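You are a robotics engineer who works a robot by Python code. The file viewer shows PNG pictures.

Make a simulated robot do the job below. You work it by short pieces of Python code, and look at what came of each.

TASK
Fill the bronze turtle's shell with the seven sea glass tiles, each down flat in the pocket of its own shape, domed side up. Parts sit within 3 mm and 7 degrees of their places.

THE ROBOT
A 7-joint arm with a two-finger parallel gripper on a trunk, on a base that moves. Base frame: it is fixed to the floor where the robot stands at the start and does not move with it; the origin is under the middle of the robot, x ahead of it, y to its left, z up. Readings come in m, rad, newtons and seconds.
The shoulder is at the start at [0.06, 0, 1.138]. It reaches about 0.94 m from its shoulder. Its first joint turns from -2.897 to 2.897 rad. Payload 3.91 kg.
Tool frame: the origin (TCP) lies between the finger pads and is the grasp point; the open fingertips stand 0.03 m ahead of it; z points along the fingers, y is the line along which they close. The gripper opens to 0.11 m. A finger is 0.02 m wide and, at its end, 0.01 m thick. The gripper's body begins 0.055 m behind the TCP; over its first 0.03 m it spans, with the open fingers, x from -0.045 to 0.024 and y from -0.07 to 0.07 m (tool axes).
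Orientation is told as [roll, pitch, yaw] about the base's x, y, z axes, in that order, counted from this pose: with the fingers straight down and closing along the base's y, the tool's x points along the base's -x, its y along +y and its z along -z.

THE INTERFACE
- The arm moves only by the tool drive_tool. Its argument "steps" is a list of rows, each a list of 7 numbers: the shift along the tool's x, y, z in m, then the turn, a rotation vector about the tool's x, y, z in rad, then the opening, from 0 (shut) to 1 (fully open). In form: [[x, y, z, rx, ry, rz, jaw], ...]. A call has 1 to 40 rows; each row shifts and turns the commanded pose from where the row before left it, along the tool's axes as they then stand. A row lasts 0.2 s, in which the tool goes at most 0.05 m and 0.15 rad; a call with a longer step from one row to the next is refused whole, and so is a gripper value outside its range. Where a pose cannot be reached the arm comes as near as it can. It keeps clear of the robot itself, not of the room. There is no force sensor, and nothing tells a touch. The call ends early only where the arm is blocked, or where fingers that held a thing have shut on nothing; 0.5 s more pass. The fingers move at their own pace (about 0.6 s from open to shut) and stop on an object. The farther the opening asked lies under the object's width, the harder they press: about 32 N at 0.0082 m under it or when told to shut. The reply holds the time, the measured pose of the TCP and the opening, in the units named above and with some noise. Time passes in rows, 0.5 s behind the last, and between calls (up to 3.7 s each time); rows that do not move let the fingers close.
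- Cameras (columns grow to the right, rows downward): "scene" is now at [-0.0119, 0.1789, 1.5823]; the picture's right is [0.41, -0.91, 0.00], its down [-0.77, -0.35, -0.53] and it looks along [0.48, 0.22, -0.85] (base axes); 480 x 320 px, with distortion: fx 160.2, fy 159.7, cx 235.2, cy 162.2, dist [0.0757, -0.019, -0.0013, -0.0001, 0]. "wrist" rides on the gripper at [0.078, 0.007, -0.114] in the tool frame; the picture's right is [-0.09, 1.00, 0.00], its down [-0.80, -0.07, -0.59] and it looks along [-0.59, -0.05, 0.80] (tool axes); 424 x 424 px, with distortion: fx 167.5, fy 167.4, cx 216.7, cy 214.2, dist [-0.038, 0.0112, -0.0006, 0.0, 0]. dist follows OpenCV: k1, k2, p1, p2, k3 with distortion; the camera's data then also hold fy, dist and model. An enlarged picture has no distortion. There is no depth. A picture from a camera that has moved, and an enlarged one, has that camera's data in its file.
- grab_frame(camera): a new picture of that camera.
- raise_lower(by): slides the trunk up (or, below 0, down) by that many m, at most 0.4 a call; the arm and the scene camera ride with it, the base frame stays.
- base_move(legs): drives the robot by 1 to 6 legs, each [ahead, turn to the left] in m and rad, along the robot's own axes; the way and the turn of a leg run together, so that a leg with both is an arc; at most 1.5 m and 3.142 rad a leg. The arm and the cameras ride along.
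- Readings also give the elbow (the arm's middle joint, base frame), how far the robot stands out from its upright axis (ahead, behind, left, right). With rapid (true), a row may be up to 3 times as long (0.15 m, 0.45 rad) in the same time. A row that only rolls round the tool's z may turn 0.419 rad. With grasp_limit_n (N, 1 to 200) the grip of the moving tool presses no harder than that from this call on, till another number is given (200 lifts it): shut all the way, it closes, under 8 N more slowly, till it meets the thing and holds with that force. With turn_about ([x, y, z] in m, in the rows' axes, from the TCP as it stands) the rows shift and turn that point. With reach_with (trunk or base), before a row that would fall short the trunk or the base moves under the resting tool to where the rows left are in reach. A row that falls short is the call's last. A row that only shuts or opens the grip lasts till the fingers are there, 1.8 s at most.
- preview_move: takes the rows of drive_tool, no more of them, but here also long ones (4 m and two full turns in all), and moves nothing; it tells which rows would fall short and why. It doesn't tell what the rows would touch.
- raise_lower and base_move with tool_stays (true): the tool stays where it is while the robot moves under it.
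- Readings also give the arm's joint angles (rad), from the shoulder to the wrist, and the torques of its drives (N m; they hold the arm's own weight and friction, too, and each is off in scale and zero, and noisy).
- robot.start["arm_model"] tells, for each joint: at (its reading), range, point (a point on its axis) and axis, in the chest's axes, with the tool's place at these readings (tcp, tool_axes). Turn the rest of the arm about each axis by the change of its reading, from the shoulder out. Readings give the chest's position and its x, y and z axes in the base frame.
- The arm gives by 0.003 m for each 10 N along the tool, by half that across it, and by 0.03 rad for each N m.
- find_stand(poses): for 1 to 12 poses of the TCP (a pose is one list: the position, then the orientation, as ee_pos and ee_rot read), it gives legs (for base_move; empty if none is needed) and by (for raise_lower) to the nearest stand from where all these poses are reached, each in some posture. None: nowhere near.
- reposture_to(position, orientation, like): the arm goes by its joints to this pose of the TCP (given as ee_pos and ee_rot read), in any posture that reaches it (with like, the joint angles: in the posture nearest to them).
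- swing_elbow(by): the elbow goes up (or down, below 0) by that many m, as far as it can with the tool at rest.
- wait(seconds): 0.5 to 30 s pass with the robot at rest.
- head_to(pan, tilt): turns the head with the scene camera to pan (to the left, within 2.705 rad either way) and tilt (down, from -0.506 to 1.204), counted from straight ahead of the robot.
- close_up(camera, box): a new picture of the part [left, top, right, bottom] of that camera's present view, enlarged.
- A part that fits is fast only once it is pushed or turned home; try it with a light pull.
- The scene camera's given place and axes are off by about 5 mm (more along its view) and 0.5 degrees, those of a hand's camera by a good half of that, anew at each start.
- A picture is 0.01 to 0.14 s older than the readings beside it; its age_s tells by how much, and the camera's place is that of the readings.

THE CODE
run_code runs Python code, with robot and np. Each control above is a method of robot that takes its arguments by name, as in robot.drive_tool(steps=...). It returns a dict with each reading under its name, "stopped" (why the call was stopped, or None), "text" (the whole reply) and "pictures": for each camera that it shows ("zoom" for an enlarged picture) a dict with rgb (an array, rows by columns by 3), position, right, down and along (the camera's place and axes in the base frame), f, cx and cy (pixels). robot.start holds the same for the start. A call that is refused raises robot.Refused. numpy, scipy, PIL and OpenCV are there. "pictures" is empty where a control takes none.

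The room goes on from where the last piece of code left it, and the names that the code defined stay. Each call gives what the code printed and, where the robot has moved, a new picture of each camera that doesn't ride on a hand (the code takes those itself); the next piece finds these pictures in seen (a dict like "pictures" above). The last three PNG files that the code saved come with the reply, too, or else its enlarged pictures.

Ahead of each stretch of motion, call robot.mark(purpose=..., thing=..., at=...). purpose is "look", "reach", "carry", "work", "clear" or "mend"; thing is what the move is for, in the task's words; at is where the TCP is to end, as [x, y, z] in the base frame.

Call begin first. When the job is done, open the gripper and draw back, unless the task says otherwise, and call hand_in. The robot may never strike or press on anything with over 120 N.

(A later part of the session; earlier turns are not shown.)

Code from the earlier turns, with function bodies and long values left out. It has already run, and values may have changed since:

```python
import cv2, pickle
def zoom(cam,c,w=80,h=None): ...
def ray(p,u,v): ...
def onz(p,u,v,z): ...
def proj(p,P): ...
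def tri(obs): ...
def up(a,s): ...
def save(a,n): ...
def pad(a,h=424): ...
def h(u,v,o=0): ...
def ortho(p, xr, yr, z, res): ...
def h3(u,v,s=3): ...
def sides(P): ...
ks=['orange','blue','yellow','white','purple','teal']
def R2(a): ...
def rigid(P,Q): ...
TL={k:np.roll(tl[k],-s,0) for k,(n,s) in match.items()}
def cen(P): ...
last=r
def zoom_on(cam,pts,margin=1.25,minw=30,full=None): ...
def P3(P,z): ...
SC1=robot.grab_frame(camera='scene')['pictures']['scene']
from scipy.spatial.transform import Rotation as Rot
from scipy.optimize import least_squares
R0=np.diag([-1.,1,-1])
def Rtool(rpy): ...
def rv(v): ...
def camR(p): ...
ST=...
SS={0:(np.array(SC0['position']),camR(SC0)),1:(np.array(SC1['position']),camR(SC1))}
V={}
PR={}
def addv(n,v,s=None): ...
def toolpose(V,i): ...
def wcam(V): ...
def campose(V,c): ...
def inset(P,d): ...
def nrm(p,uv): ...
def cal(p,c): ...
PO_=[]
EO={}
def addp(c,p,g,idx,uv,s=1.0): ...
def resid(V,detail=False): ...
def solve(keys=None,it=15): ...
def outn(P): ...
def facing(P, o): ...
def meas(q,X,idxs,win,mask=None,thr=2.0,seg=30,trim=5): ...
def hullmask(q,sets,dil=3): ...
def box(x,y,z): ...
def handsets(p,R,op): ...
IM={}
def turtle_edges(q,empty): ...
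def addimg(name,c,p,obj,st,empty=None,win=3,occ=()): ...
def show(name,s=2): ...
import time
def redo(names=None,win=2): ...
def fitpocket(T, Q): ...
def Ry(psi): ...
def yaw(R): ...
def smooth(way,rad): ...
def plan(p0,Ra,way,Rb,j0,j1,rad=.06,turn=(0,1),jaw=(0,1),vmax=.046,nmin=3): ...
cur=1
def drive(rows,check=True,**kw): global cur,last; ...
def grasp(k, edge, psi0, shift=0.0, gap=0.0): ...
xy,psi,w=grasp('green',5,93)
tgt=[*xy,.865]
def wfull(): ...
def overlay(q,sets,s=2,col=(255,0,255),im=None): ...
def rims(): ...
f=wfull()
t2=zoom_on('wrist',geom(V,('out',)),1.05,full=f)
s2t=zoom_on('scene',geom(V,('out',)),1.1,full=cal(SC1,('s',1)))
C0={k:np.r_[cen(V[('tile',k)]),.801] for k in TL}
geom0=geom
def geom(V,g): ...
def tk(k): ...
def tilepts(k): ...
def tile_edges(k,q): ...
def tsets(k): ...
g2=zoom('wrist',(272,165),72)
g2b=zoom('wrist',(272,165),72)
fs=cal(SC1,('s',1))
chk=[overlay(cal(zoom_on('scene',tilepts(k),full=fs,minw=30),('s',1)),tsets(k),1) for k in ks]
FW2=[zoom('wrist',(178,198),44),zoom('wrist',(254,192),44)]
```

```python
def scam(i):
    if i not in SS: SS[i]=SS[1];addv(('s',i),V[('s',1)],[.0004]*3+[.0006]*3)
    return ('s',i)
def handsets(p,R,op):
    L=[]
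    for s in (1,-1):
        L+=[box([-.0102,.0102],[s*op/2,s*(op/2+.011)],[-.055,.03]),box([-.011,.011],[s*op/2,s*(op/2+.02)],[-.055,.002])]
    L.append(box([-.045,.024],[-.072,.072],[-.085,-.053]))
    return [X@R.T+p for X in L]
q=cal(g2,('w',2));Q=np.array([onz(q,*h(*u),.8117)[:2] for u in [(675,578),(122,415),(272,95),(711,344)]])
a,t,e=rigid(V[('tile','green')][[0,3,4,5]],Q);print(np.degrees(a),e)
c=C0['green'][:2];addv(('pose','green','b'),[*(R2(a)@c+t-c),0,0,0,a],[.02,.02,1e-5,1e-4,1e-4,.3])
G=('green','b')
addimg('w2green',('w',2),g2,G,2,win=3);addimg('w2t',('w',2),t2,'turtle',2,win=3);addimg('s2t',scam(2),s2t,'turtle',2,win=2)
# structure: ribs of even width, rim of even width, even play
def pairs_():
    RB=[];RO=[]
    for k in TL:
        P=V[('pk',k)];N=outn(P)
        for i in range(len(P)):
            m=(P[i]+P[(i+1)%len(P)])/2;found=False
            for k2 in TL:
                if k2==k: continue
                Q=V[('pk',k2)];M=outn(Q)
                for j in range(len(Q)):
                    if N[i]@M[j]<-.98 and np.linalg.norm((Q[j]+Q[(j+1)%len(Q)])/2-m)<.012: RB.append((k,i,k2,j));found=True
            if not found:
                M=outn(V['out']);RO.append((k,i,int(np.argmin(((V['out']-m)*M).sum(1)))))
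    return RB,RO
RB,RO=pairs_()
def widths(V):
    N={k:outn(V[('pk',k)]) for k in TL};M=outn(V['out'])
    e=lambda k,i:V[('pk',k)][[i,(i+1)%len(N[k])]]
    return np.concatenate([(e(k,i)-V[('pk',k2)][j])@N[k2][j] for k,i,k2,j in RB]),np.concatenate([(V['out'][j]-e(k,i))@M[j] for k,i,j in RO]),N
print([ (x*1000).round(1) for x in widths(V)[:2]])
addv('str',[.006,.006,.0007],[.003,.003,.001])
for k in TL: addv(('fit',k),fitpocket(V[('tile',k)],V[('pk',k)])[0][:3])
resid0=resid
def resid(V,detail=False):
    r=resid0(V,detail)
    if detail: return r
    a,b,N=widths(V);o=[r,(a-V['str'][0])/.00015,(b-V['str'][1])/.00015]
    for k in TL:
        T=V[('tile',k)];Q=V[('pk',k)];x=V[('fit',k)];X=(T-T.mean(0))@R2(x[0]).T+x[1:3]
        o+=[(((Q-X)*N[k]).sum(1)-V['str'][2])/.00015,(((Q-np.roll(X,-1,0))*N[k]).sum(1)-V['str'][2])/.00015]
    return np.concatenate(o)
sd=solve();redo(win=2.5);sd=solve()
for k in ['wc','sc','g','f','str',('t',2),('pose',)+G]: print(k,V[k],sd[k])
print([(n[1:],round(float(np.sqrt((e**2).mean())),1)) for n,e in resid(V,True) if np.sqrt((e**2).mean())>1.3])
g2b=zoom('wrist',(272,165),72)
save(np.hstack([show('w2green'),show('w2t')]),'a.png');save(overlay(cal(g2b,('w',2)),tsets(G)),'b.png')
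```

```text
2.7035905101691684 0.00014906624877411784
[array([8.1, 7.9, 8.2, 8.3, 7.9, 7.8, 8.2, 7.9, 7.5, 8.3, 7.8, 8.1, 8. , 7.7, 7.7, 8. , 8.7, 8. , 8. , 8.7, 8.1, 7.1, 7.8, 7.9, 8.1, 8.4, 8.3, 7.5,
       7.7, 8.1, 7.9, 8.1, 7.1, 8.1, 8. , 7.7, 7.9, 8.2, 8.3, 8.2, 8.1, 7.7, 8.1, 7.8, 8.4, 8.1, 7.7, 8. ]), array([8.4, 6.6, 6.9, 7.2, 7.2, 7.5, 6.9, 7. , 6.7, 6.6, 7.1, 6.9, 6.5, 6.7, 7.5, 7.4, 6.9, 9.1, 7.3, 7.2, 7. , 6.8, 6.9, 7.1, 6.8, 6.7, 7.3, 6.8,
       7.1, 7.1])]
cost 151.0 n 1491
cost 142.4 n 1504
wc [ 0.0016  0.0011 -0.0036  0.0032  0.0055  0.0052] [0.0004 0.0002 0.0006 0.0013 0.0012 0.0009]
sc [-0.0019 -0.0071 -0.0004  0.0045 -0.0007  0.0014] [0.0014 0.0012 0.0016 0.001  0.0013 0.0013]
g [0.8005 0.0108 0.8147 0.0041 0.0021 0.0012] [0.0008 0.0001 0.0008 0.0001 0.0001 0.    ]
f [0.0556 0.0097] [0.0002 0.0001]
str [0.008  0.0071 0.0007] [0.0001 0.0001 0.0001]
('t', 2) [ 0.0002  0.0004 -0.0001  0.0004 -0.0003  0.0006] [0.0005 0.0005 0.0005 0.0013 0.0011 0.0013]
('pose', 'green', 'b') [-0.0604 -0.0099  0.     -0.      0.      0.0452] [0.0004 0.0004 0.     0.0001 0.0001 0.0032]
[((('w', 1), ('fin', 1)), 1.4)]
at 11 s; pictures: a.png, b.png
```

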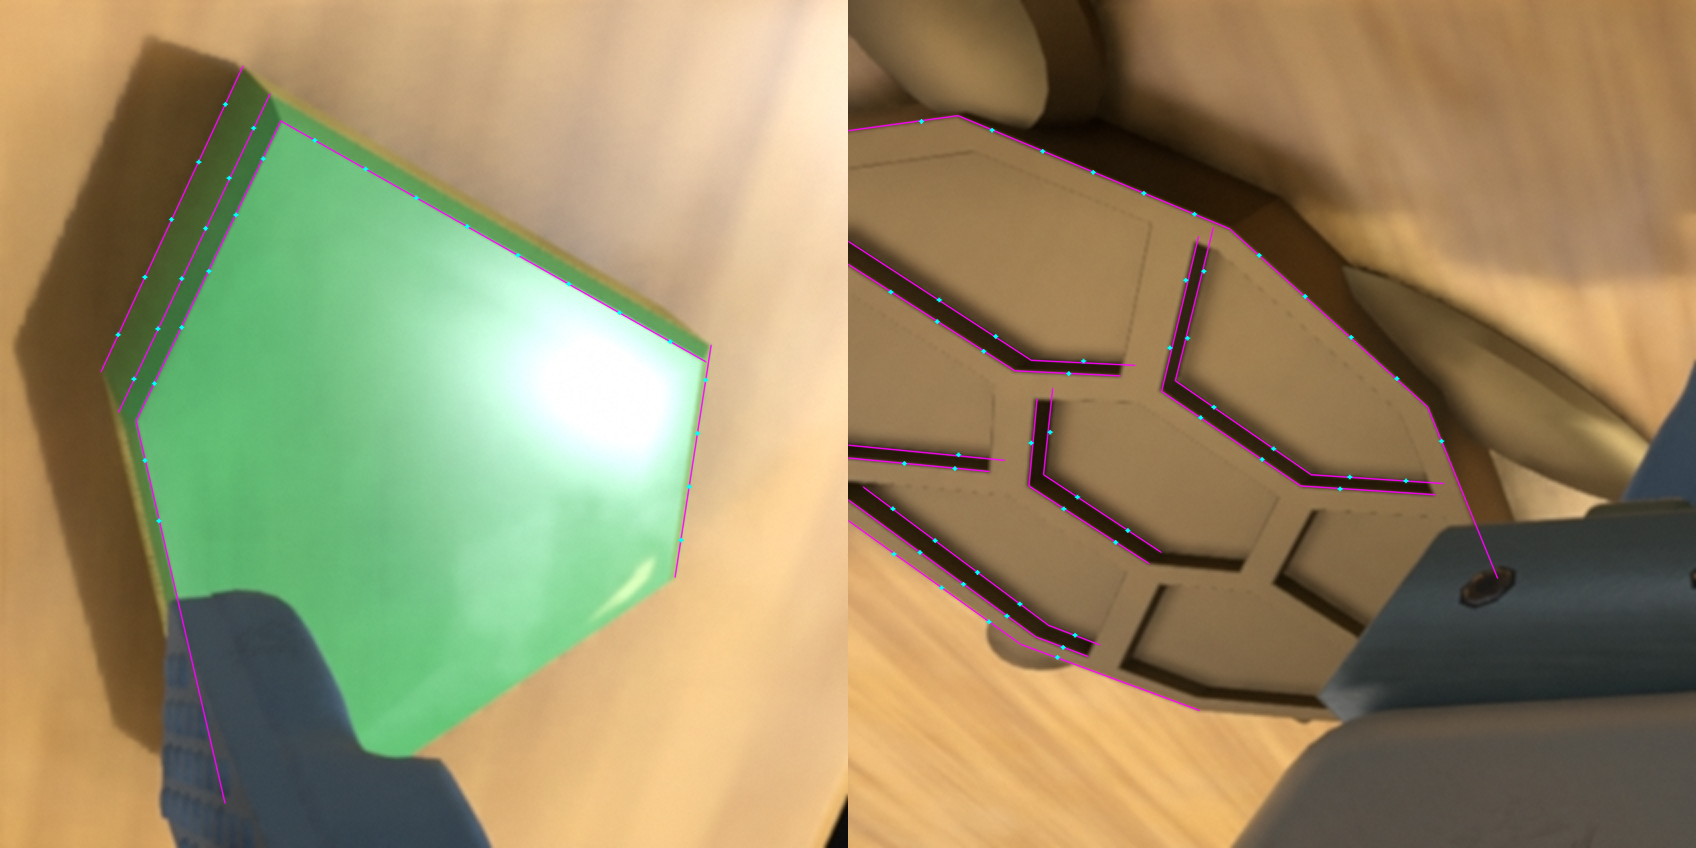

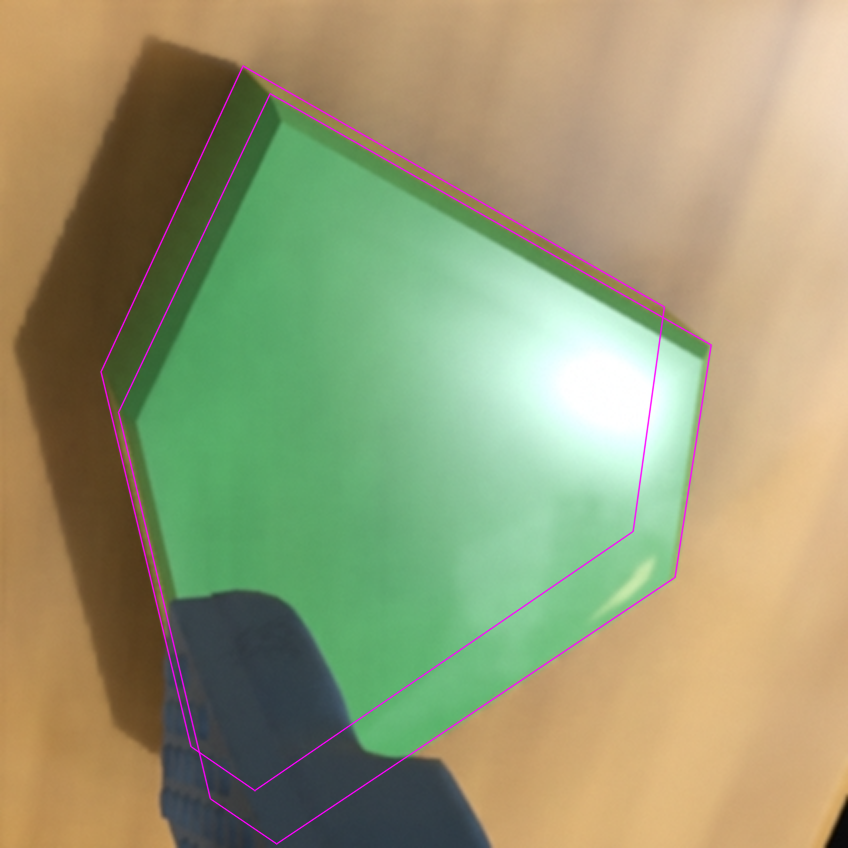

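```python
def gpose(P,edge,psi0,frac=.6,shift=None):
    a,b=P[edge],P[(edge+1)%len(P)];L=np.linalg.norm(b-a);u=(b-a)/L;n=-outn(P)[edge];m=(a+b)/2
    v=(P[np.argmax((P-m)@n)]-m)@u;c=(cen(P)-m)@u
    if shift is None: shift=v+np.clip(frac*(c-v),-.004,.004)
    m=m+u*shift
    D=np.vstack([np.linspace(p,q,600) for p,q in zip(P,np.roll(P,-1,0))]);w=((D-m)@n)[np.abs((D-m)@u)<=.01].max()
    psi=np.arctan2(n[1],n[0])-np.pi/2;psi+=np.pi*np.round((np.radians(psi0)-psi)/np.pi)
    return m+n*w/2,psi,w,dict(half=round(L*500,1),vertex=round(v*1000,1),cen=round(c*1000,1),shift=round(shift*1000,1))
def seated(k):
    T=V[('tile',k)];x=V[('fit',k)];return (T-T.mean(0))@R2(x[0]).T+x[1:3]
def fclear(xy,psi,w,k2,extra=.002):
    D=[]
    for s in(1,-1): D+=[[x,s*y] for x in np.linspace(-.01,.01,21) for y in np.linspace(w/2,w/2+.01+extra,13)]
    D=np.array(D)@R2(psi).T+xy;c=(seated(k2)*1000).astype(np.float32)
    return min(-cv2.pointPolygonTest(c,tuple(map(float,d*1000)),True) for d in D)
for k in TL:
    P=seated(k)
    for e in range(len(P)):
        xy,psi,w,i=gpose(P,e,0)
        if abs(i['vertex'])<i['half']+2 and abs(i['vertex']-i['cen'])<17:
            cl={k2:round(fclear(xy,psi,w,k2),1) for k2 in TL if k2!=k}
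            print(k,e,round(np.degrees(psi)),round(w*1000,1),{a:float(b) for a,b in i.items()},{a:b for a,b in cl.items() if b<5})
P=geom(V,('top',)+G)[:,:2];xy,psi,w,i=gpose(P,2,93);print(xy,np.degrees(psi),w,i)
zg=V['g'][0]+.0353
robot.mark(purpose="reach",thing="green sea glass tile",at=[*map(float,xy),float(zg)])
jaw=(w+.016)/.11
drive(plan(*toolpose(V,cur),[[*xy,.862],[*xy,zg]],Ry(psi),jaw,jaw,rad=.016,vmax=.022))
f=wfull();z=zoom_on('wrist',tilepts(G),full=f);save(overlay(cal(z,('w',cur)),tsets(G)),'a.png')
```

```text
orange 1 51 57.7 {'half': 24.1, 'vertex': -20.3, 'cen': -9.6, 'shift': -16.3} {'purple': 2.1, 'green': -2.5}
orange 2 -67 42.8 {'half': 24.6, 'vertex': -2.4, 'cen': 11.7, 'shift': 1.6} {'teal': -3.7, 'green': 2.1}
orange 4 -8 68.1 {'half': 15.7, 'vertex': 10.0, 'cen': 7.8, 'shift': 8.7} {'purple': -2.5, 'green': 0.6}
blue 0 70 45.7 {'half': 19.1, 'vertex': 17.5, 'cen': 9.6, 'shift': 13.5} {'teal': -6.2, 'green': 0.8}
blue 2 -62 57.8 {'half': 20.9, 'vertex': 11.1, 'cen': 6.8, 'shift': 8.5} {'green': -2.5, 'yellow': -0.6}
blue 3 52 44.0 {'half': 16.1, 'vertex': -3.4, 'cen': -0.5, 'shift': -1.7} {'teal': -2.5}
blue 4 -10 61.1 {'half': 18.1, 'vertex': -7.0, 'cen': -6.2, 'shift': -6.5} {'green': -2.4, 'yellow': -2.5}
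white 0 -11 54.0 {'half': 18.0, 'vertex': -14.5, 'cen': -3.6, 'shift': -10.5} {'purple': 2.2, 'teal': -2.6}
white 1 -47 62.8 {'half': 10.2, 'vertex': -5.0, 'cen': -13.7, 'shift': -9.0} {'purple': -5.9, 'teal': -0.2}
white 2 46 62.3 {'half': 24.8, 'vertex': 21.7, 'cen': 6.0, 'shift': 17.7} {'purple': 2.2, 'yellow': -2.4}
white 4 -63 64.5 {'half': 23.2, 'vertex': -20.1, 'cen': -6.2, 'shift': -16.1} {'purple': -2.5, 'teal': 4.8, 'yellow': 3.2}
white 5 24 58.8 {'half': 15.2, 'vertex': 5.7, 'cen': 13.4, 'shift': 9.7} {'teal': -0.5, 'yellow': -6.8}
purple 0 -64 60.2 {'half': 23.7, 'vertex': 19.2, 'cen': 9.8, 'shift': 15.2} {'orange': 2.0, 'white': -2.5}
purple 2 -8 69.3 {'half': 15.5, 'vertex': -10.2, 'cen': -8.6, 'shift': -9.3} {'orange': -2.5, 'white': 0.2, 'teal': 4.8}
purple 4 54 42.1 {'half': 27.6, 'vertex': 5.6, 'cen': -9.7, 'shift': 1.6} {'white': 2.1, 'teal': -4.2}
teal 0 -67 51.3 {'half': 15.3, 'vertex': -12.4, 'cen': 1.8, 'shift': -8.4} {'orange': -3.8, 'white': 4.8, 'purple': 2.1, 'yellow': -2.5}
teal 1 52 49.2 {'half': 16.4, 'vertex': 14.8, 'cen': -1.3, 'shift': 10.8} {'orange': 2.6, 'blue': -2.5, 'purple': -3.7, 'green': 3.6}
teal 2 -6 56.4 {'half': 10.9, 'vertex': 7.7, 'cen': -0.2, 'shift': 3.7} {'white': -3.6, 'purple': 1.9, 'green': -2.5}
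teal 3 -62 51.3 {'half': 16.8, 'vertex': 14.5, 'cen': 0.0, 'shift': 10.5} {'orange': -2.5, 'white': 1.3, 'purple': 4.8, 'yellow': -3.8}
teal 4 47 49.2 {'half': 18.0, 'vertex': -15.4, 'cen': 0.1, 'shift': -11.4} {'blue': -3.7, 'purple': -2.5, 'green': 1.5}
teal 5 -10 56.5 {'half': 10.9, 'vertex': -9.5, 'cen': -0.7, 'shift': -5.5} {'orange': 1.9, 'white': -2.5, 'purple': 3.8, 'green': -3.6}
green 0 -62 61.4 {'half': 22.2, 'vertex': -16.7, 'cen': -5.7, 'shift': -12.7} {'orange': 1.9, 'blue': -2.5}
green 1 41 59.3 {'half': 4.7, 'vertex': 0.5, 'cen': 13.2, 'shift': 4.5} {'orange': -4.7, 'teal': 1.0}
green 2 5 50.6 {'half': 21.1, 'vertex': 10.1, 'cen': 4.9, 'shift': 7.0} {'orange': 0.3, 'teal': -4.8}
green 3 -33 56.6 {'half': 14.0, 'vertex': -10.4, 'cen': -13.1, 'shift': -12.0} {'blue': -6.3, 'teal': -4.2}
green 4 51 59.3 {'half': 23.3, 'vertex': 18.6, 'cen': 6.3, 'shift': 14.6} {'orange': -2.5, 'blue': 3.6}
green 5 -6 51.8 {'half': 11.0, 'vertex': -12.0, 'cen': -0.3, 'shift': -8.0} {'orange': 1.3, 'teal': -2.5}
yellow 1 -81 45.7 {'half': 28.0, 'vertex': -8.7, 'cen': -0.3, 'shift': -4.7} {'white': 1.5, 'teal': -5.4}
yellow 3 -10 65.8 {'half': 19.1, 'vertex': 8.3, 'cen': 7.0, 'shift': 7.5} {'blue': -2.5, 'white': -0.9}
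yellow 5 46 59.3 {'half': 24.4, 'vertex': -15.2, 'cen': -7.7, 'shift': -11.2} {'blue': 2.9, 'white': -2.4}
[ 0.4166 -0.077 ] 107.05555424640157 0.050591070665361025 {'half': np.float64(21.1), 'vertex': np.float64(10.1), 'cen': np.float64(4.9), 'shift': np.float64(7.0)}
st 3 6 rows None {'time': 12.6, 'ee_pos': [0.416, -0.0766, 0.8343], 'ee_rot': [-0.003, 0.003, 1.868], 'opening': 0.0672, 'joint angles': [1.131, 0.775, 0.087, 2.271, -0.559, 0.113, -2.393], 'joint torques': [0.0, -20.88, -0.51, -3.72, 0.06, -0.16, 0.01], 'chest position': [0.1788, 0.2427, 1.138]}
at 13 s; pictures: scene, a.png
```

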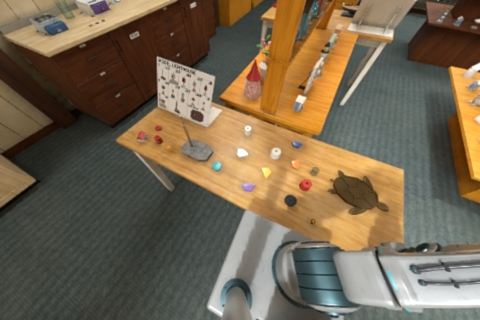

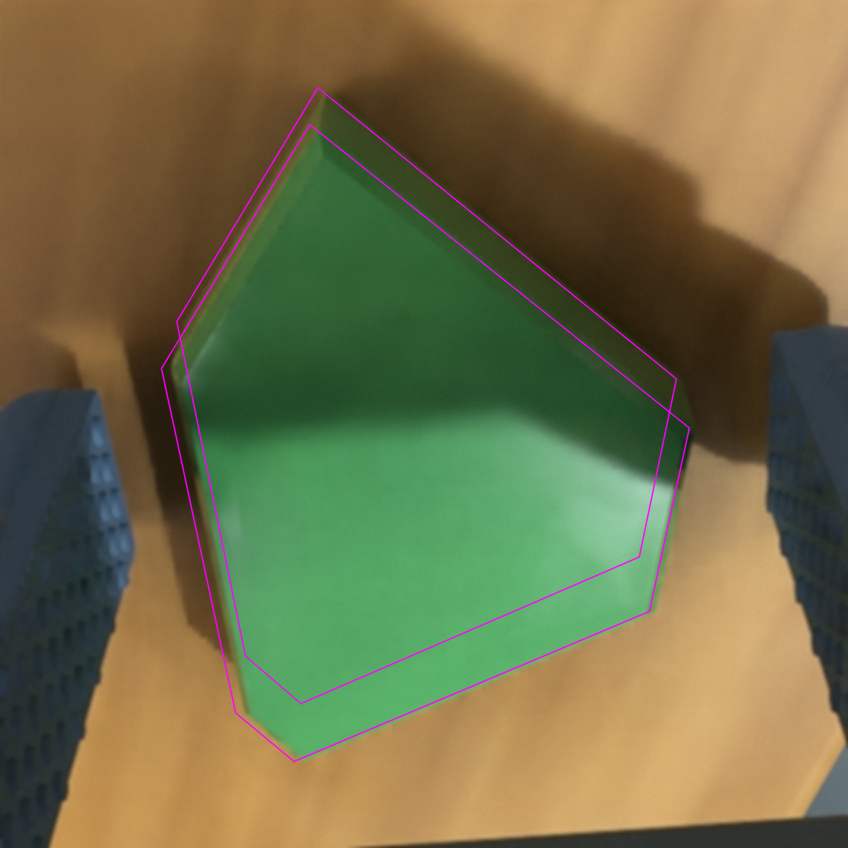

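```python
from scipy.optimize import minimize
def gradimg(p,s):
    im=cv2.GaussianBlur(p['rgb'].astype(np.float32),(0,0),s);return cv2.Sobel(im,cv2.CV_32F,1,0)/8,cv2.Sobel(im,cv2.CV_32F,0,1)/8
def coarse(p,c,obj,key,st,empty=None,occ=(),rng=.0025,sign=1,rot=0.,zr=0.):
    # search a world shift (and turn) of the model for the strongest edges; apply it to V[key]
    q=cal(p,c);E=turtle_edges(q,empty) if obj=='turtle' else tile_edges(obj,q)
    mask=hullmask(q,handsets(*toolpose(V,st),ST[st]['op'])+list(occ),6);X=[];N=[]
    for g,ix in E:
        G_=geom(V,g);uv=proj(q,G_)
        for i in ix:
            j=(i+1)%len(G_);t=uv[j]-uv[i];L=np.linalg.norm(t);m=int(min(L/6,150))+2
            X.append(np.linspace(G_[i],G_[j],m));N.append(np.tile([-t[1]/L,t[0]/L],(m,1)))
    X=np.vstack(X);N=np.vstack(N);uv=proj(q,X);H,W=mask.shape
    ok=(uv>5).all(1)&(uv<[W-6,H-6]).all(1);X,N,uv=X[ok],N[ok],uv[ok];ok=~mask[uv[:,1].astype(int),uv[:,0].astype(int)];X,N=X[ok],N[ok]
    gx,gy=gradimg(p,1.2);cc=C0[obj[0]]+V[key][:3] if rot else X.mean(0)
    def sc(d):
        uv=proj(q,(X-cc)@rv([0,0,d[3]]).T+cc+d[:3]).astype(np.float32)[None]
        g=cv2.remap(gx,uv,None,1)[0]*N[:,:1]+cv2.remap(gy,uv,None,1)[0]*N[:,1:];return np.sqrt(np.linalg.norm(g,axis=1)).mean()
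    r_=np.arange(-rng,rng+1e-6,.00035)
    best=max((np.array([x,y,z,a]) for x in r_ for y in r_ for z in np.arange(-zr,zr+1e-6,.0015) for a in np.arange(-rot,rot+1e-6,.015)),key=sc)
    V[key]=V[key]+np.r_[sign*best[:3],0,0,best[3]];return best
def lfit(names,keys):
    global EO,PO_,PR
    sv=EO,PO_,PR
    try:
        EO={k:v for k,v in EO.items() if k[0] in names};PO_=[];PR={k:v for k,v in PR.items() if k in keys}
        def un(x):
            W=dict(V)
            for i,k in enumerate(keys): W[k]=x[6*i:6*i+6]
            return W
        s=least_squares(lambda x:resid0(un(x)),np.concatenate([V[k] for k in keys]),x_scale=.001);V.update(un(s.x))
        return np.sqrt(np.diag(np.linalg.inv(s.jac.T@s.jac))),np.sqrt((s.fun**2).mean()),len(s.fun)
    finally: EO,PO_,PR=sv
def refine(names,keys):
    for w_ in (3,2.5,2): redo(names,w_);o=lfit(names,keys)
    return o
print(coarse(z,('w',3),G,('t',3),3,sign=-1,zr=.0015))
addimg('w3green',('w',3),z,G,3);print(refine(['w3green'],[('t',3)]),V[('t',3)],toolpose(V,3)[0])
save(show('w3green'),'a.png')
```

```text
[-0.0011  0.0007 -0.0015 -0.    ]
(array([0.0001, 0.0001, 0.0002, 0.0014, 0.0014, 0.0012]), np.float64(0.5715666539578507), 38) [ 0.0009 -0.0004  0.0009 -0.0002  0.0004  0.0002] [ 0.4169 -0.077   0.8352]
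at 13 s; pictures: a.png
```

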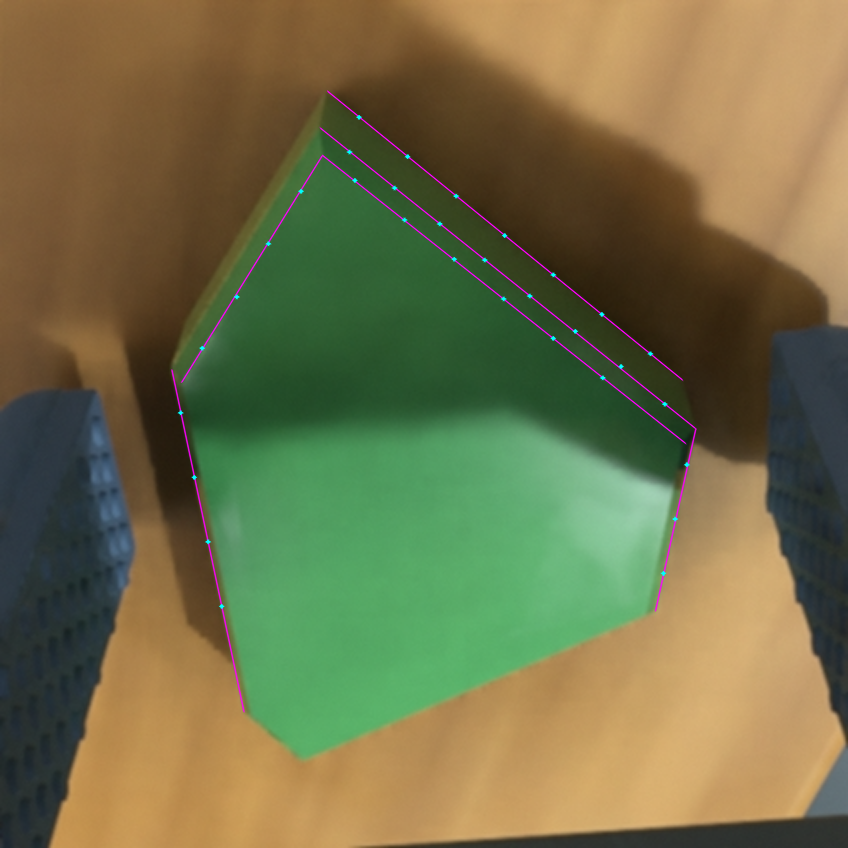

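```python
def newinst(k,old,st0=None,sig=(.003,.003,.002,.02,.02,.1)):
    # instance of the tile at this station: as it was in the room, or carried along from station st0
    d=V[('pose',)+old].copy() if len(tk(old))==2 else np.zeros(6)
    if st0 is not None:
        p0,Ra=toolpose(V,st0);p1,Rb=toolpose(V,cur);M=Rb@Ra.T
        c=M@(C0[k]+d[:3]-p0)+p1;R=M@rv([d[3],d[4],0])@rv([0,0,d[5]])
        t=np.cross([0,0,1],R[:,2]);Z=rv(t).T@R;d=np.r_[c-C0[k],t[:2],np.arctan2(Z[1,0],Z[0,0])]
    addv(('pose',k,cur),d,sig);return (k,cur)
def see_tile(K,rng=.002,rot=.03,occ=()):
    z=zoom_on('wrist',tilepts(K),full=wfull());n='w%d%s'%(cur,K[0]);key=('pose',)+K
    b=coarse(z,('w',cur),K,key,cur,rng=rng,rot=rot,occ=occ);addimg(n,('w',cur),z,K,cur,occ=occ);o=refine([n],[key])
    print(n,'coarse',b,'change',V[key]-PR[key][0],'sd',o[0],'rms',round(o[1],2),o[2]);return n
robot.mark(purpose="reach",thing="green sea glass tile",at=[*map(float,xy),float(zg)])
drive([[0,0,0,0,0,0,0]],check=False,grasp_limit_n=16)
K=newinst('green',G);n=see_tile(K);save(show(n),'a.png');stg=cur
```

```text
st 4 1 rows None {'time': 13.8, 'ee_pos': [0.4161, -0.0767, 0.8339], 'ee_rot': [-0.003, 0.003, 1.868], 'opening': 0.0498, 'joint angles': [1.131, 0.775, 0.087, 2.269, -0.559, 0.113, -2.393], 'joint torques': [0.83, -21.66, 0.02, -3.46, -0.01, 0.08, -0.07], 'chest position': [0.1788, 0.2428, 1.138]}
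w4green coarse [-0.0002  0.0001 -0.      0.    ] change [-0.0003  0.0005 -0.0007 -0.0018 -0.0102 -0.0005] sd [0.0003 0.0005 0.0011 0.0067 0.015  0.0049] rms 0.35 28
at 14 s; pictures: scene, a.png
```

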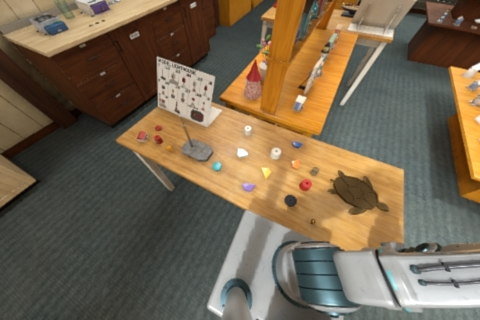

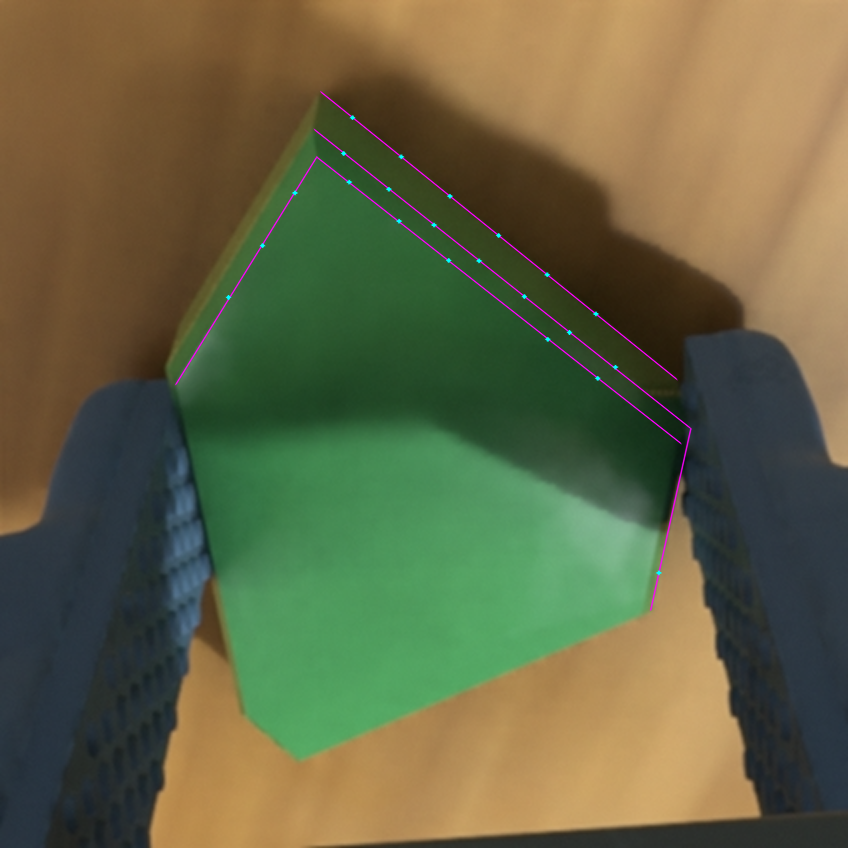

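```python
def tile_edges(k,q):
    k=tk(k);T=geom(V,('top',)+k);f=facing(T,q['position']);ix=np.arange(len(f));sc=q['f']/np.linalg.norm(q['position']-T[0]);th=-V['g'][5]/V['g'][4]
    return [(('bot',)+k,ix[f>.15]),(('top',)+k,ix[(f>.15)|((f<-.02)&(f>th))]),(('cha',)+k,ix[(f<=th)|((f>-.15)&(sc>3300))])]
def same_pose(i,j):
    p,R=toolpose(V,j);V[('t',i)]=np.r_[p-ST[i]['p'],Rot.from_matrix(R@ST[i]['R'].T).as_rotvec()]
FLAT=(.003,.003,1e-5,1e-4,1e-4,.1)
same_pose(4,3);K=newinst('green',G,sig=FLAT);n=see_tile(K)
def seat_target(K,lift,level=True):
    # tool pose that puts the held tile centred in its pocket, its bottom 'lift' above the floor
    p,R=toolpose(V,K[1]);B=geom(V,('bot',)+K);Q=P3(seated(K[0]),V['g'][2]-V['g'][3]+lift)
    if level: M=Rot.align_vectors(Q-Q.mean(0),B-B.mean(0))[0].as_matrix()
    else: M=rv([0,0,rigid(B[:,:2],Q[:,:2])[0]])
    return M@(p-B.mean(0))+Q.mean(0),M@R
def gaps(K):
    B=geom(V,('bot',)+K);Q=V[('pk',K[0])];N=outn(Q);X=B[:,:2]
    g=np.minimum(((Q-X)*N).sum(1),((Q-np.roll(X,-1,0))*N).sum(1));S_=seated(K[0])
    print(K,'off mm',((X.mean(0)-S_.mean(0))*1000).round(2),'deg',round(-np.degrees(rigid(X,S_)[0]),2),'gaps',(g*1000).round(2),'above floor',((B[:,2]-V['g'][2]+V['g'][3])*1000).round(1))
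def carry(K,zc,lift=.009):
    p0,Ra=toolpose(V,cur);p,R=seat_target(K,lift);print('target',p,np.degrees(yaw(R)))
    robot.mark(purpose="carry",thing=K[0]+" sea glass tile",at=[float(x) for x in seat_target(K,0)[0]])
    drive(plan(p0,Ra,[[*p0[:2],zc],[*p[:2],zc],p],R,0,0,rad=.05,turn=(.12,.88),vmax=.04))
placed=[]
def seatset(k): return np.vstack([P3(seated(k),z) for z in (.8106,.8245)])
def see_turtle(K=None,w=.065):
    f=wfull();names=[];occ=[seatset(k) for k in placed]+([tilepts(K)] if K else []);em=[k for k in TL if k not in placed]
    c=seated(K[0]).mean(0) if K else V['out'].mean(0)
    for j,pts in enumerate([geom(V,('out',)),P3(c+w*np.array([[np.cos(a),np.sin(a)] for a in np.arange(0,6.28,.5)]),.815)]):
        z=zoom_on('wrist',pts,1.05,full=f);n='w%dt%d'%(cur,j)
        if j==0: coarse(z,('w',cur),'turtle',('t',cur),cur,em,occ,sign=-1)
        addimg(n,('w',cur),z,'turtle',cur,em,occ=occ);names.append(n)
    o=refine(names,[('t',cur)]);print('turtle fit',V[('t',cur)],'sd',o[0],'rms',round(o[1],2),o[2],'tcp',toolpose(V,cur)[0]);return names
HELD=(.001,.001,.0003,.01,.01,.03)
carry(K,.895)
K2=newinst('green',K,stg,HELD);tn=see_turtle(K2);K2=newinst('green',K,stg,HELD);n=see_tile(K2);gaps(K2)
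save(np.hstack([show(x) for x in tn]),'a.png');save(show(n),'b.png')
```

```text
w4green coarse [ 0.0005  0.0005 -0.      0.    ] change [ 0.0003  0.0003 -0.     -0.     -0.      0.0034] sd [0.     0.     0.     0.0001 0.0001 0.002 ] rms 0.6 36
target [ 0.6907 -0.0575  0.8543] 5.261090820391382
st 5 19 rows None {'time': 17.9, 'ee_pos': [0.689, -0.0582, 0.8527], 'ee_rot': [0.0, 0.006, 0.087], 'opening': 0.0498, 'joint angles': [0.45, 0.935, -0.171, 1.662, 0.248, 0.572, -0.862], 'joint torques': [0.73, -27.67, -1.39, -7.43, 0.12, 0.1, 0.03], 'chest position': [0.1789, 0.2427, 1.138]}
turtle fit [ 0.0017  0.0014  0.0005 -0.     -0.0003 -0.0003] sd [0.0001 0.0001 0.0002 0.0012 0.0014 0.0008] rms 0.72 61 tcp [ 0.6907 -0.0568  0.8532]
w5green coarse [ 0.0001  0.0001 -0.      0.    ] change [-0.0001  0.      0.0002 -0.0022  0.0007 -0.0019] sd [0.0001 0.0001 0.0002 0.0047 0.004  0.0019] rms 0.29 36
('green', 5) off mm [-0.32  0.7 ] deg -0.4 gaps [ 0.52  1.38  1.21  1.21 -0.18 -0.07] above floor [8.1 8.  8.  8.2 8.3 8.2]
at 18 s; pictures: scene, a.png, b.png
```

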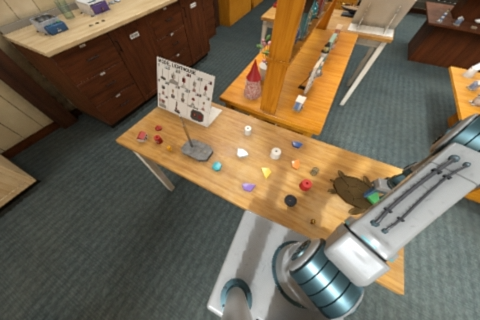

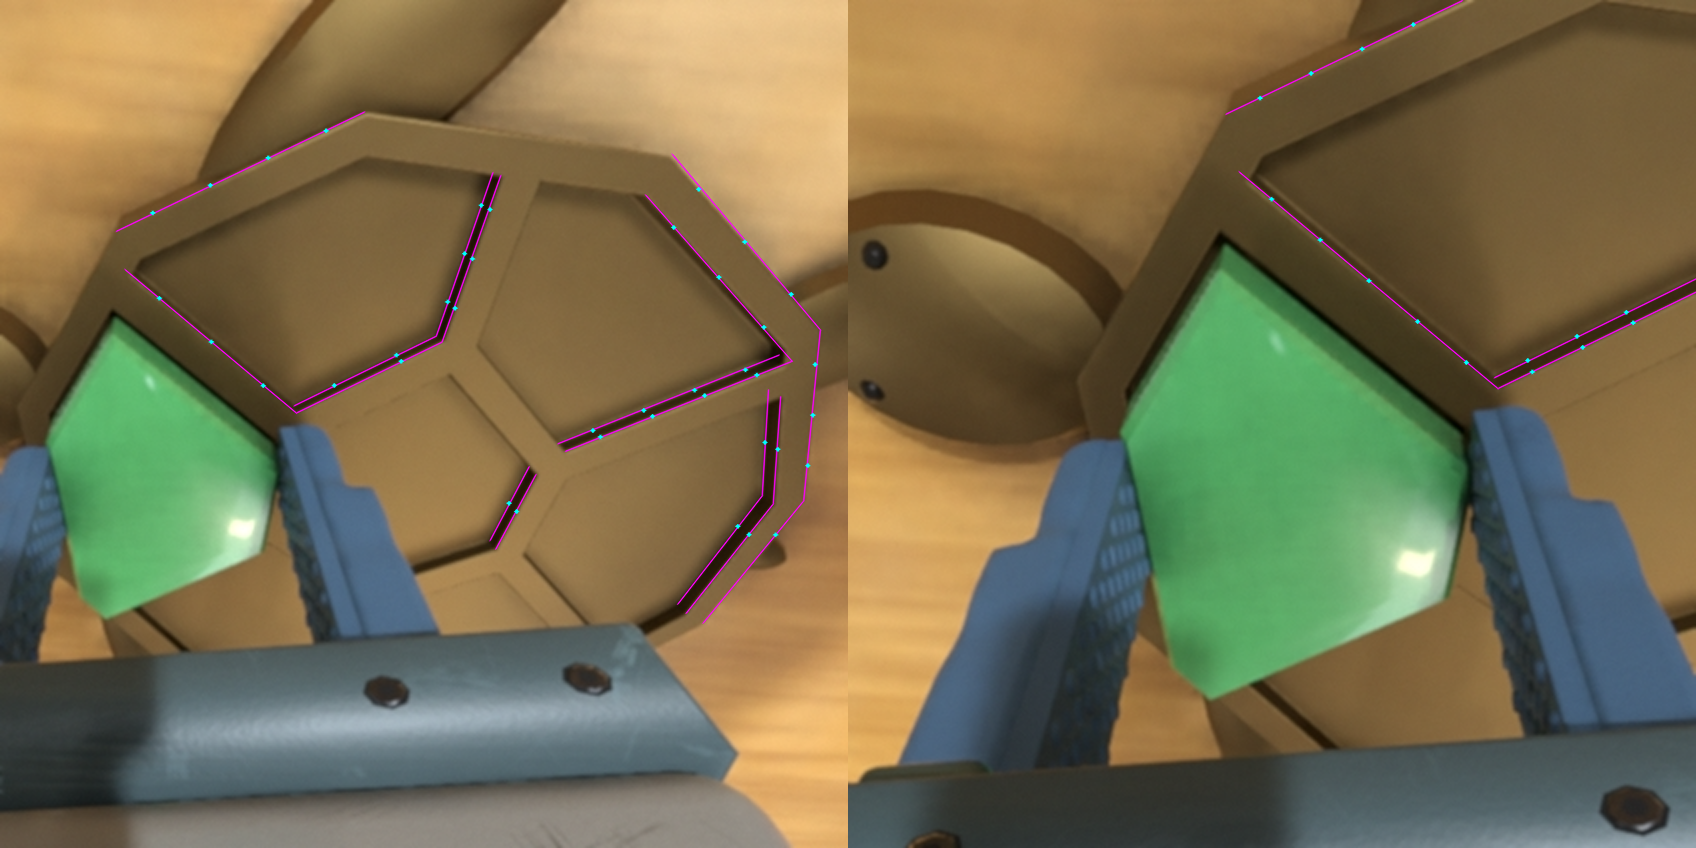

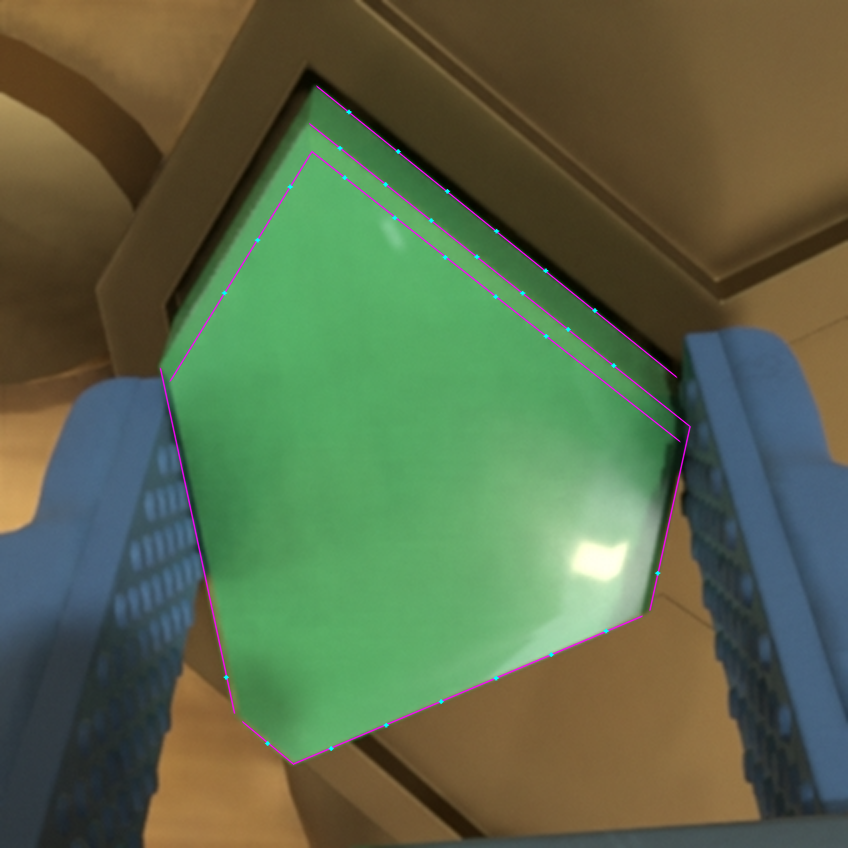

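```python
PO_=[(c,g,i,d,s*(4 if g[0] in('rim','top','bot','out') else 1)) for c,g,i,d,s in PO_]
for i in ST: PR[('t',i)]=(np.zeros(6),np.array([.0008]*3+[.0015]*3))
t0=time.time();sd=solve(it=6);redo(win=2);sd=solve(it=6);print(time.time()-t0)
for k in ['wc','sc','g','f','str']+[('t',i) for i in ST]: print(k,V[k],sd[k])
gaps(K2)
q=cal(IM[n][1],('w',5));save(overlay(q,rims()),'a.png')
zs=zoom_on('scene',tilepts(K2),full=cal(SC1,('s',1)),minw=36);save(overlay(cal(zs,('s',1)),rims()+tsets(K2),3),'b.png')
```

```text
cost 115.9 n 1681
cost 128.1 n 1717
19.443126440048218
wc [ 0.0015  0.0012 -0.0036  0.0037  0.0051  0.0055] [0.0004 0.0002 0.0005 0.0012 0.0011 0.0009]
sc [-0.002  -0.007   0.0005  0.0039 -0.0001  0.0018] [0.0013 0.0012 0.0015 0.001  0.0012 0.0012]
g [0.8    0.0108 0.8142 0.0042 0.0021 0.0012] [0.0007 0.0001 0.0007 0.0001 0.0001 0.    ]
f [0.0556 0.0096] [0.0002 0.0001]
str [0.0079 0.007  0.0008] [0.0001 0.0001 0.0001]
('t', 0) [-0.0005  0.0002 -0.0004 -0.0007  0.0001  0.0009] [0.0005 0.0005 0.0006 0.0013 0.0014 0.0011]
('t', 1) [-0.0003 -0.001  -0.0007 -0.0004  0.0005 -0.0005] [0.0004 0.0005 0.0004 0.001  0.0012 0.001 ]
('t', 2) [-0.0003  0.0003 -0.0005  0.0004  0.0001 -0.0002] [0.0004 0.0004 0.0004 0.0013 0.001  0.0011]
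('t', 3) [ 0.0004 -0.0005  0.0007  0.      0.0004  0.0001] [0.0004 0.0004 0.0004 0.0014 0.0014 0.0013]
('t', 4) [ 0.     -0.0001  0.0009 -0.0001  0.0002 -0.    ] [0.0008 0.0008 0.0004 0.0014 0.0015 0.0015]
('t', 5) [ 0.0012  0.001  -0.      0.0003  0.0001  0.0003] [0.0004 0.0004 0.0004 0.0013 0.0014 0.0011]
('green', 5) off mm [-0.24  0.75] deg -0.36 gaps [ 0.5   1.42  1.33  1.31 -0.09 -0.08] above floor [8.2 8.1 8.1 8.2 8.2 8.3]
at 18 s; pictures: a.png, b.png
```

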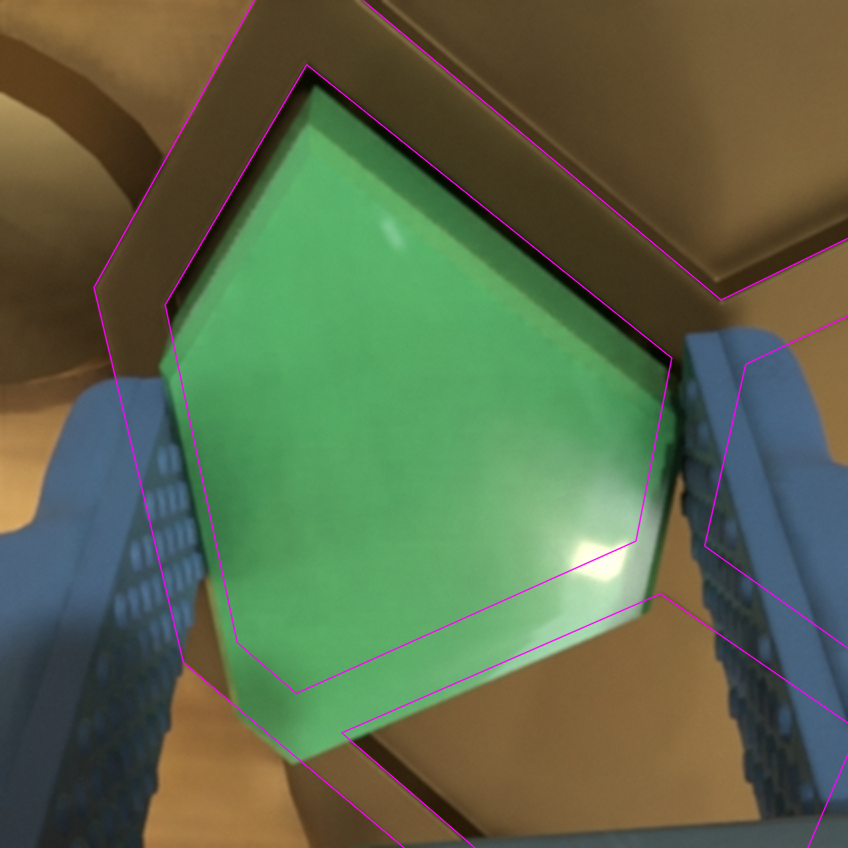

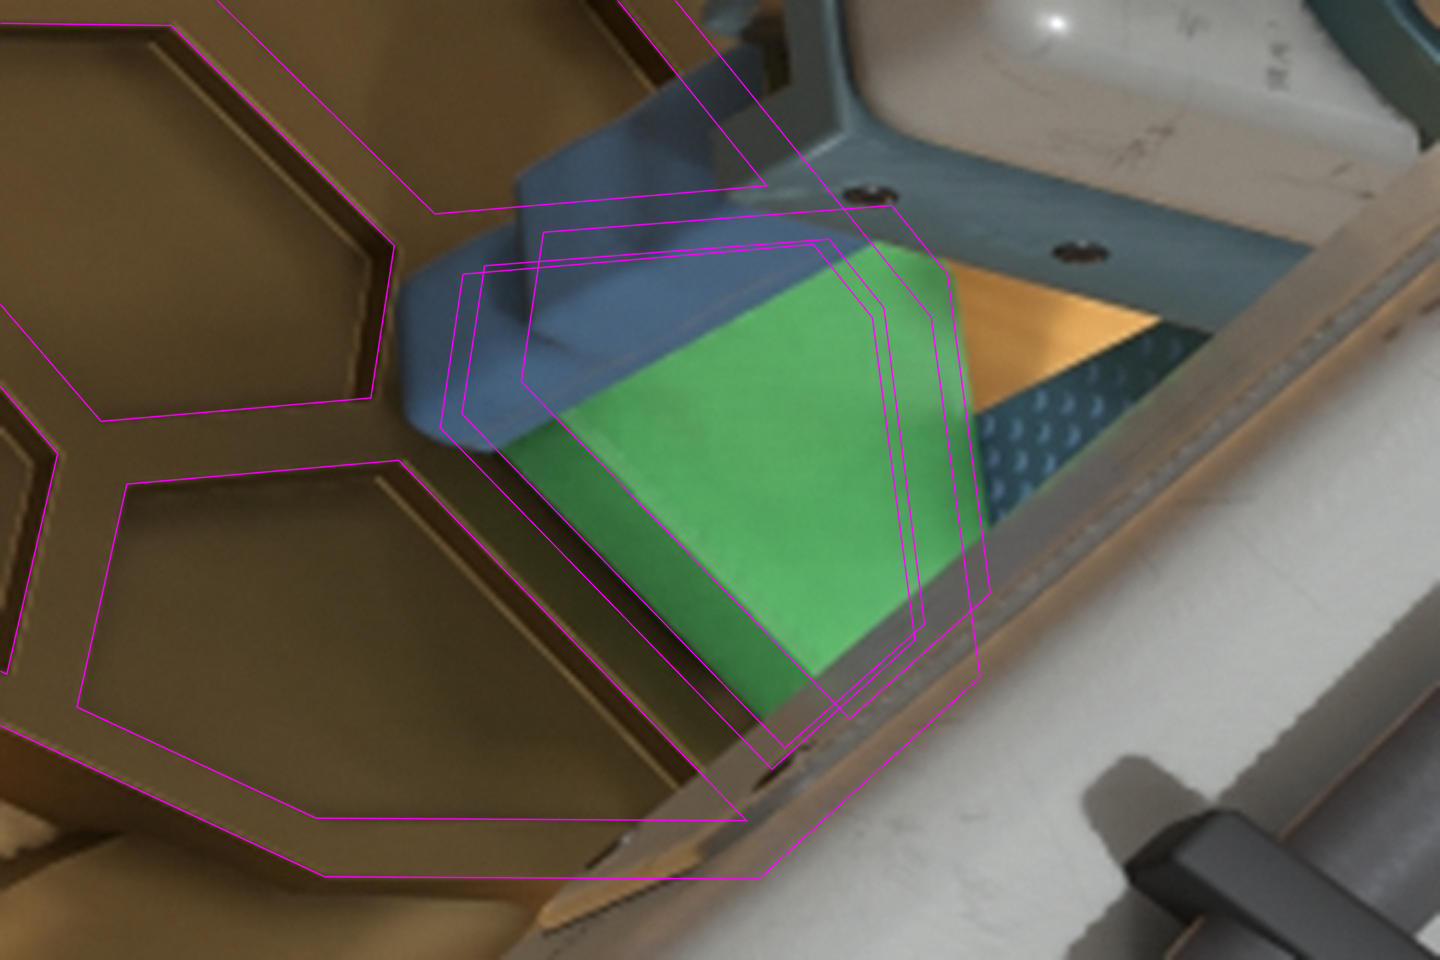

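```python
def rowto(p0,Ra,p1,Rb,j): return [*map(float,Ra.T@(p1-p0)),*map(float,Rot.from_matrix(Ra.T@Rb).as_rotvec()),float(j)]
def look(K):
    Kn=newinst(K[0],K,K[1],HELD);tn=see_turtle(Kn);Kn=newinst(K[0],K,K[1],HELD);n=see_tile(Kn,occ=[seatset(k) for k in placed if False]);gaps(Kn)
    save(np.hstack([show(tn[0]),overlay(cal(IM[n][1],('w',cur)),rims(),col=(255,255,0),im=show(n))]),'a.png');return Kn
def lower(K,lifts,level=False):
    P=[toolpose(V,cur)]+[seat_target(K,l,level) for l in lifts]
    drive([rowto(*a,*b,0) for a,b in zip(P,P[1:])]);print('aim',P[-1][0])
lower(K2,[.0052]);K3=look(K2)
```

```text
st 6 1 rows None {'time': 18.6, 'ee_pos': [0.6908, -0.0589, 0.8535], 'ee_rot': [0.0, 0.007, 0.096], 'opening': 0.0498, 'joint angles': [0.452, 0.939, -0.168, 1.658, 0.244, 0.571, -0.867], 'joint torques': [0.76, -27.05, -1.16, -7.45, 0.08, -0.06, -0.03], 'chest position': [0.1788, 0.2428, 1.138]}
aim [ 0.6905 -0.058   0.8497]
turtle fit [ 0.0001  0.0002 -0.0009 -0.0021  0.0014  0.0022] sd [0.0001 0.0001 0.0002 0.0012 0.0014 0.0008] rms 0.8 61 tcp [ 0.6909 -0.0587  0.8526]
w6green coarse [ 0.0001  0.0001 -0.      0.    ] change [-0.0001 -0.      0.0001  0.0003  0.0014 -0.0001] sd [0.0001 0.0001 0.0002 0.0046 0.004  0.0018] rms 0.23 37
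('green', 6) off mm [ 0.29 -0.8 ] deg 0.26 gaps [ 0.78  0.02 -0.26  0.16  1.39  1.47] above floor [8.2 8.  8.1 8.3 8.4 8.3]
at 19 s; pictures: scene, a.png
```

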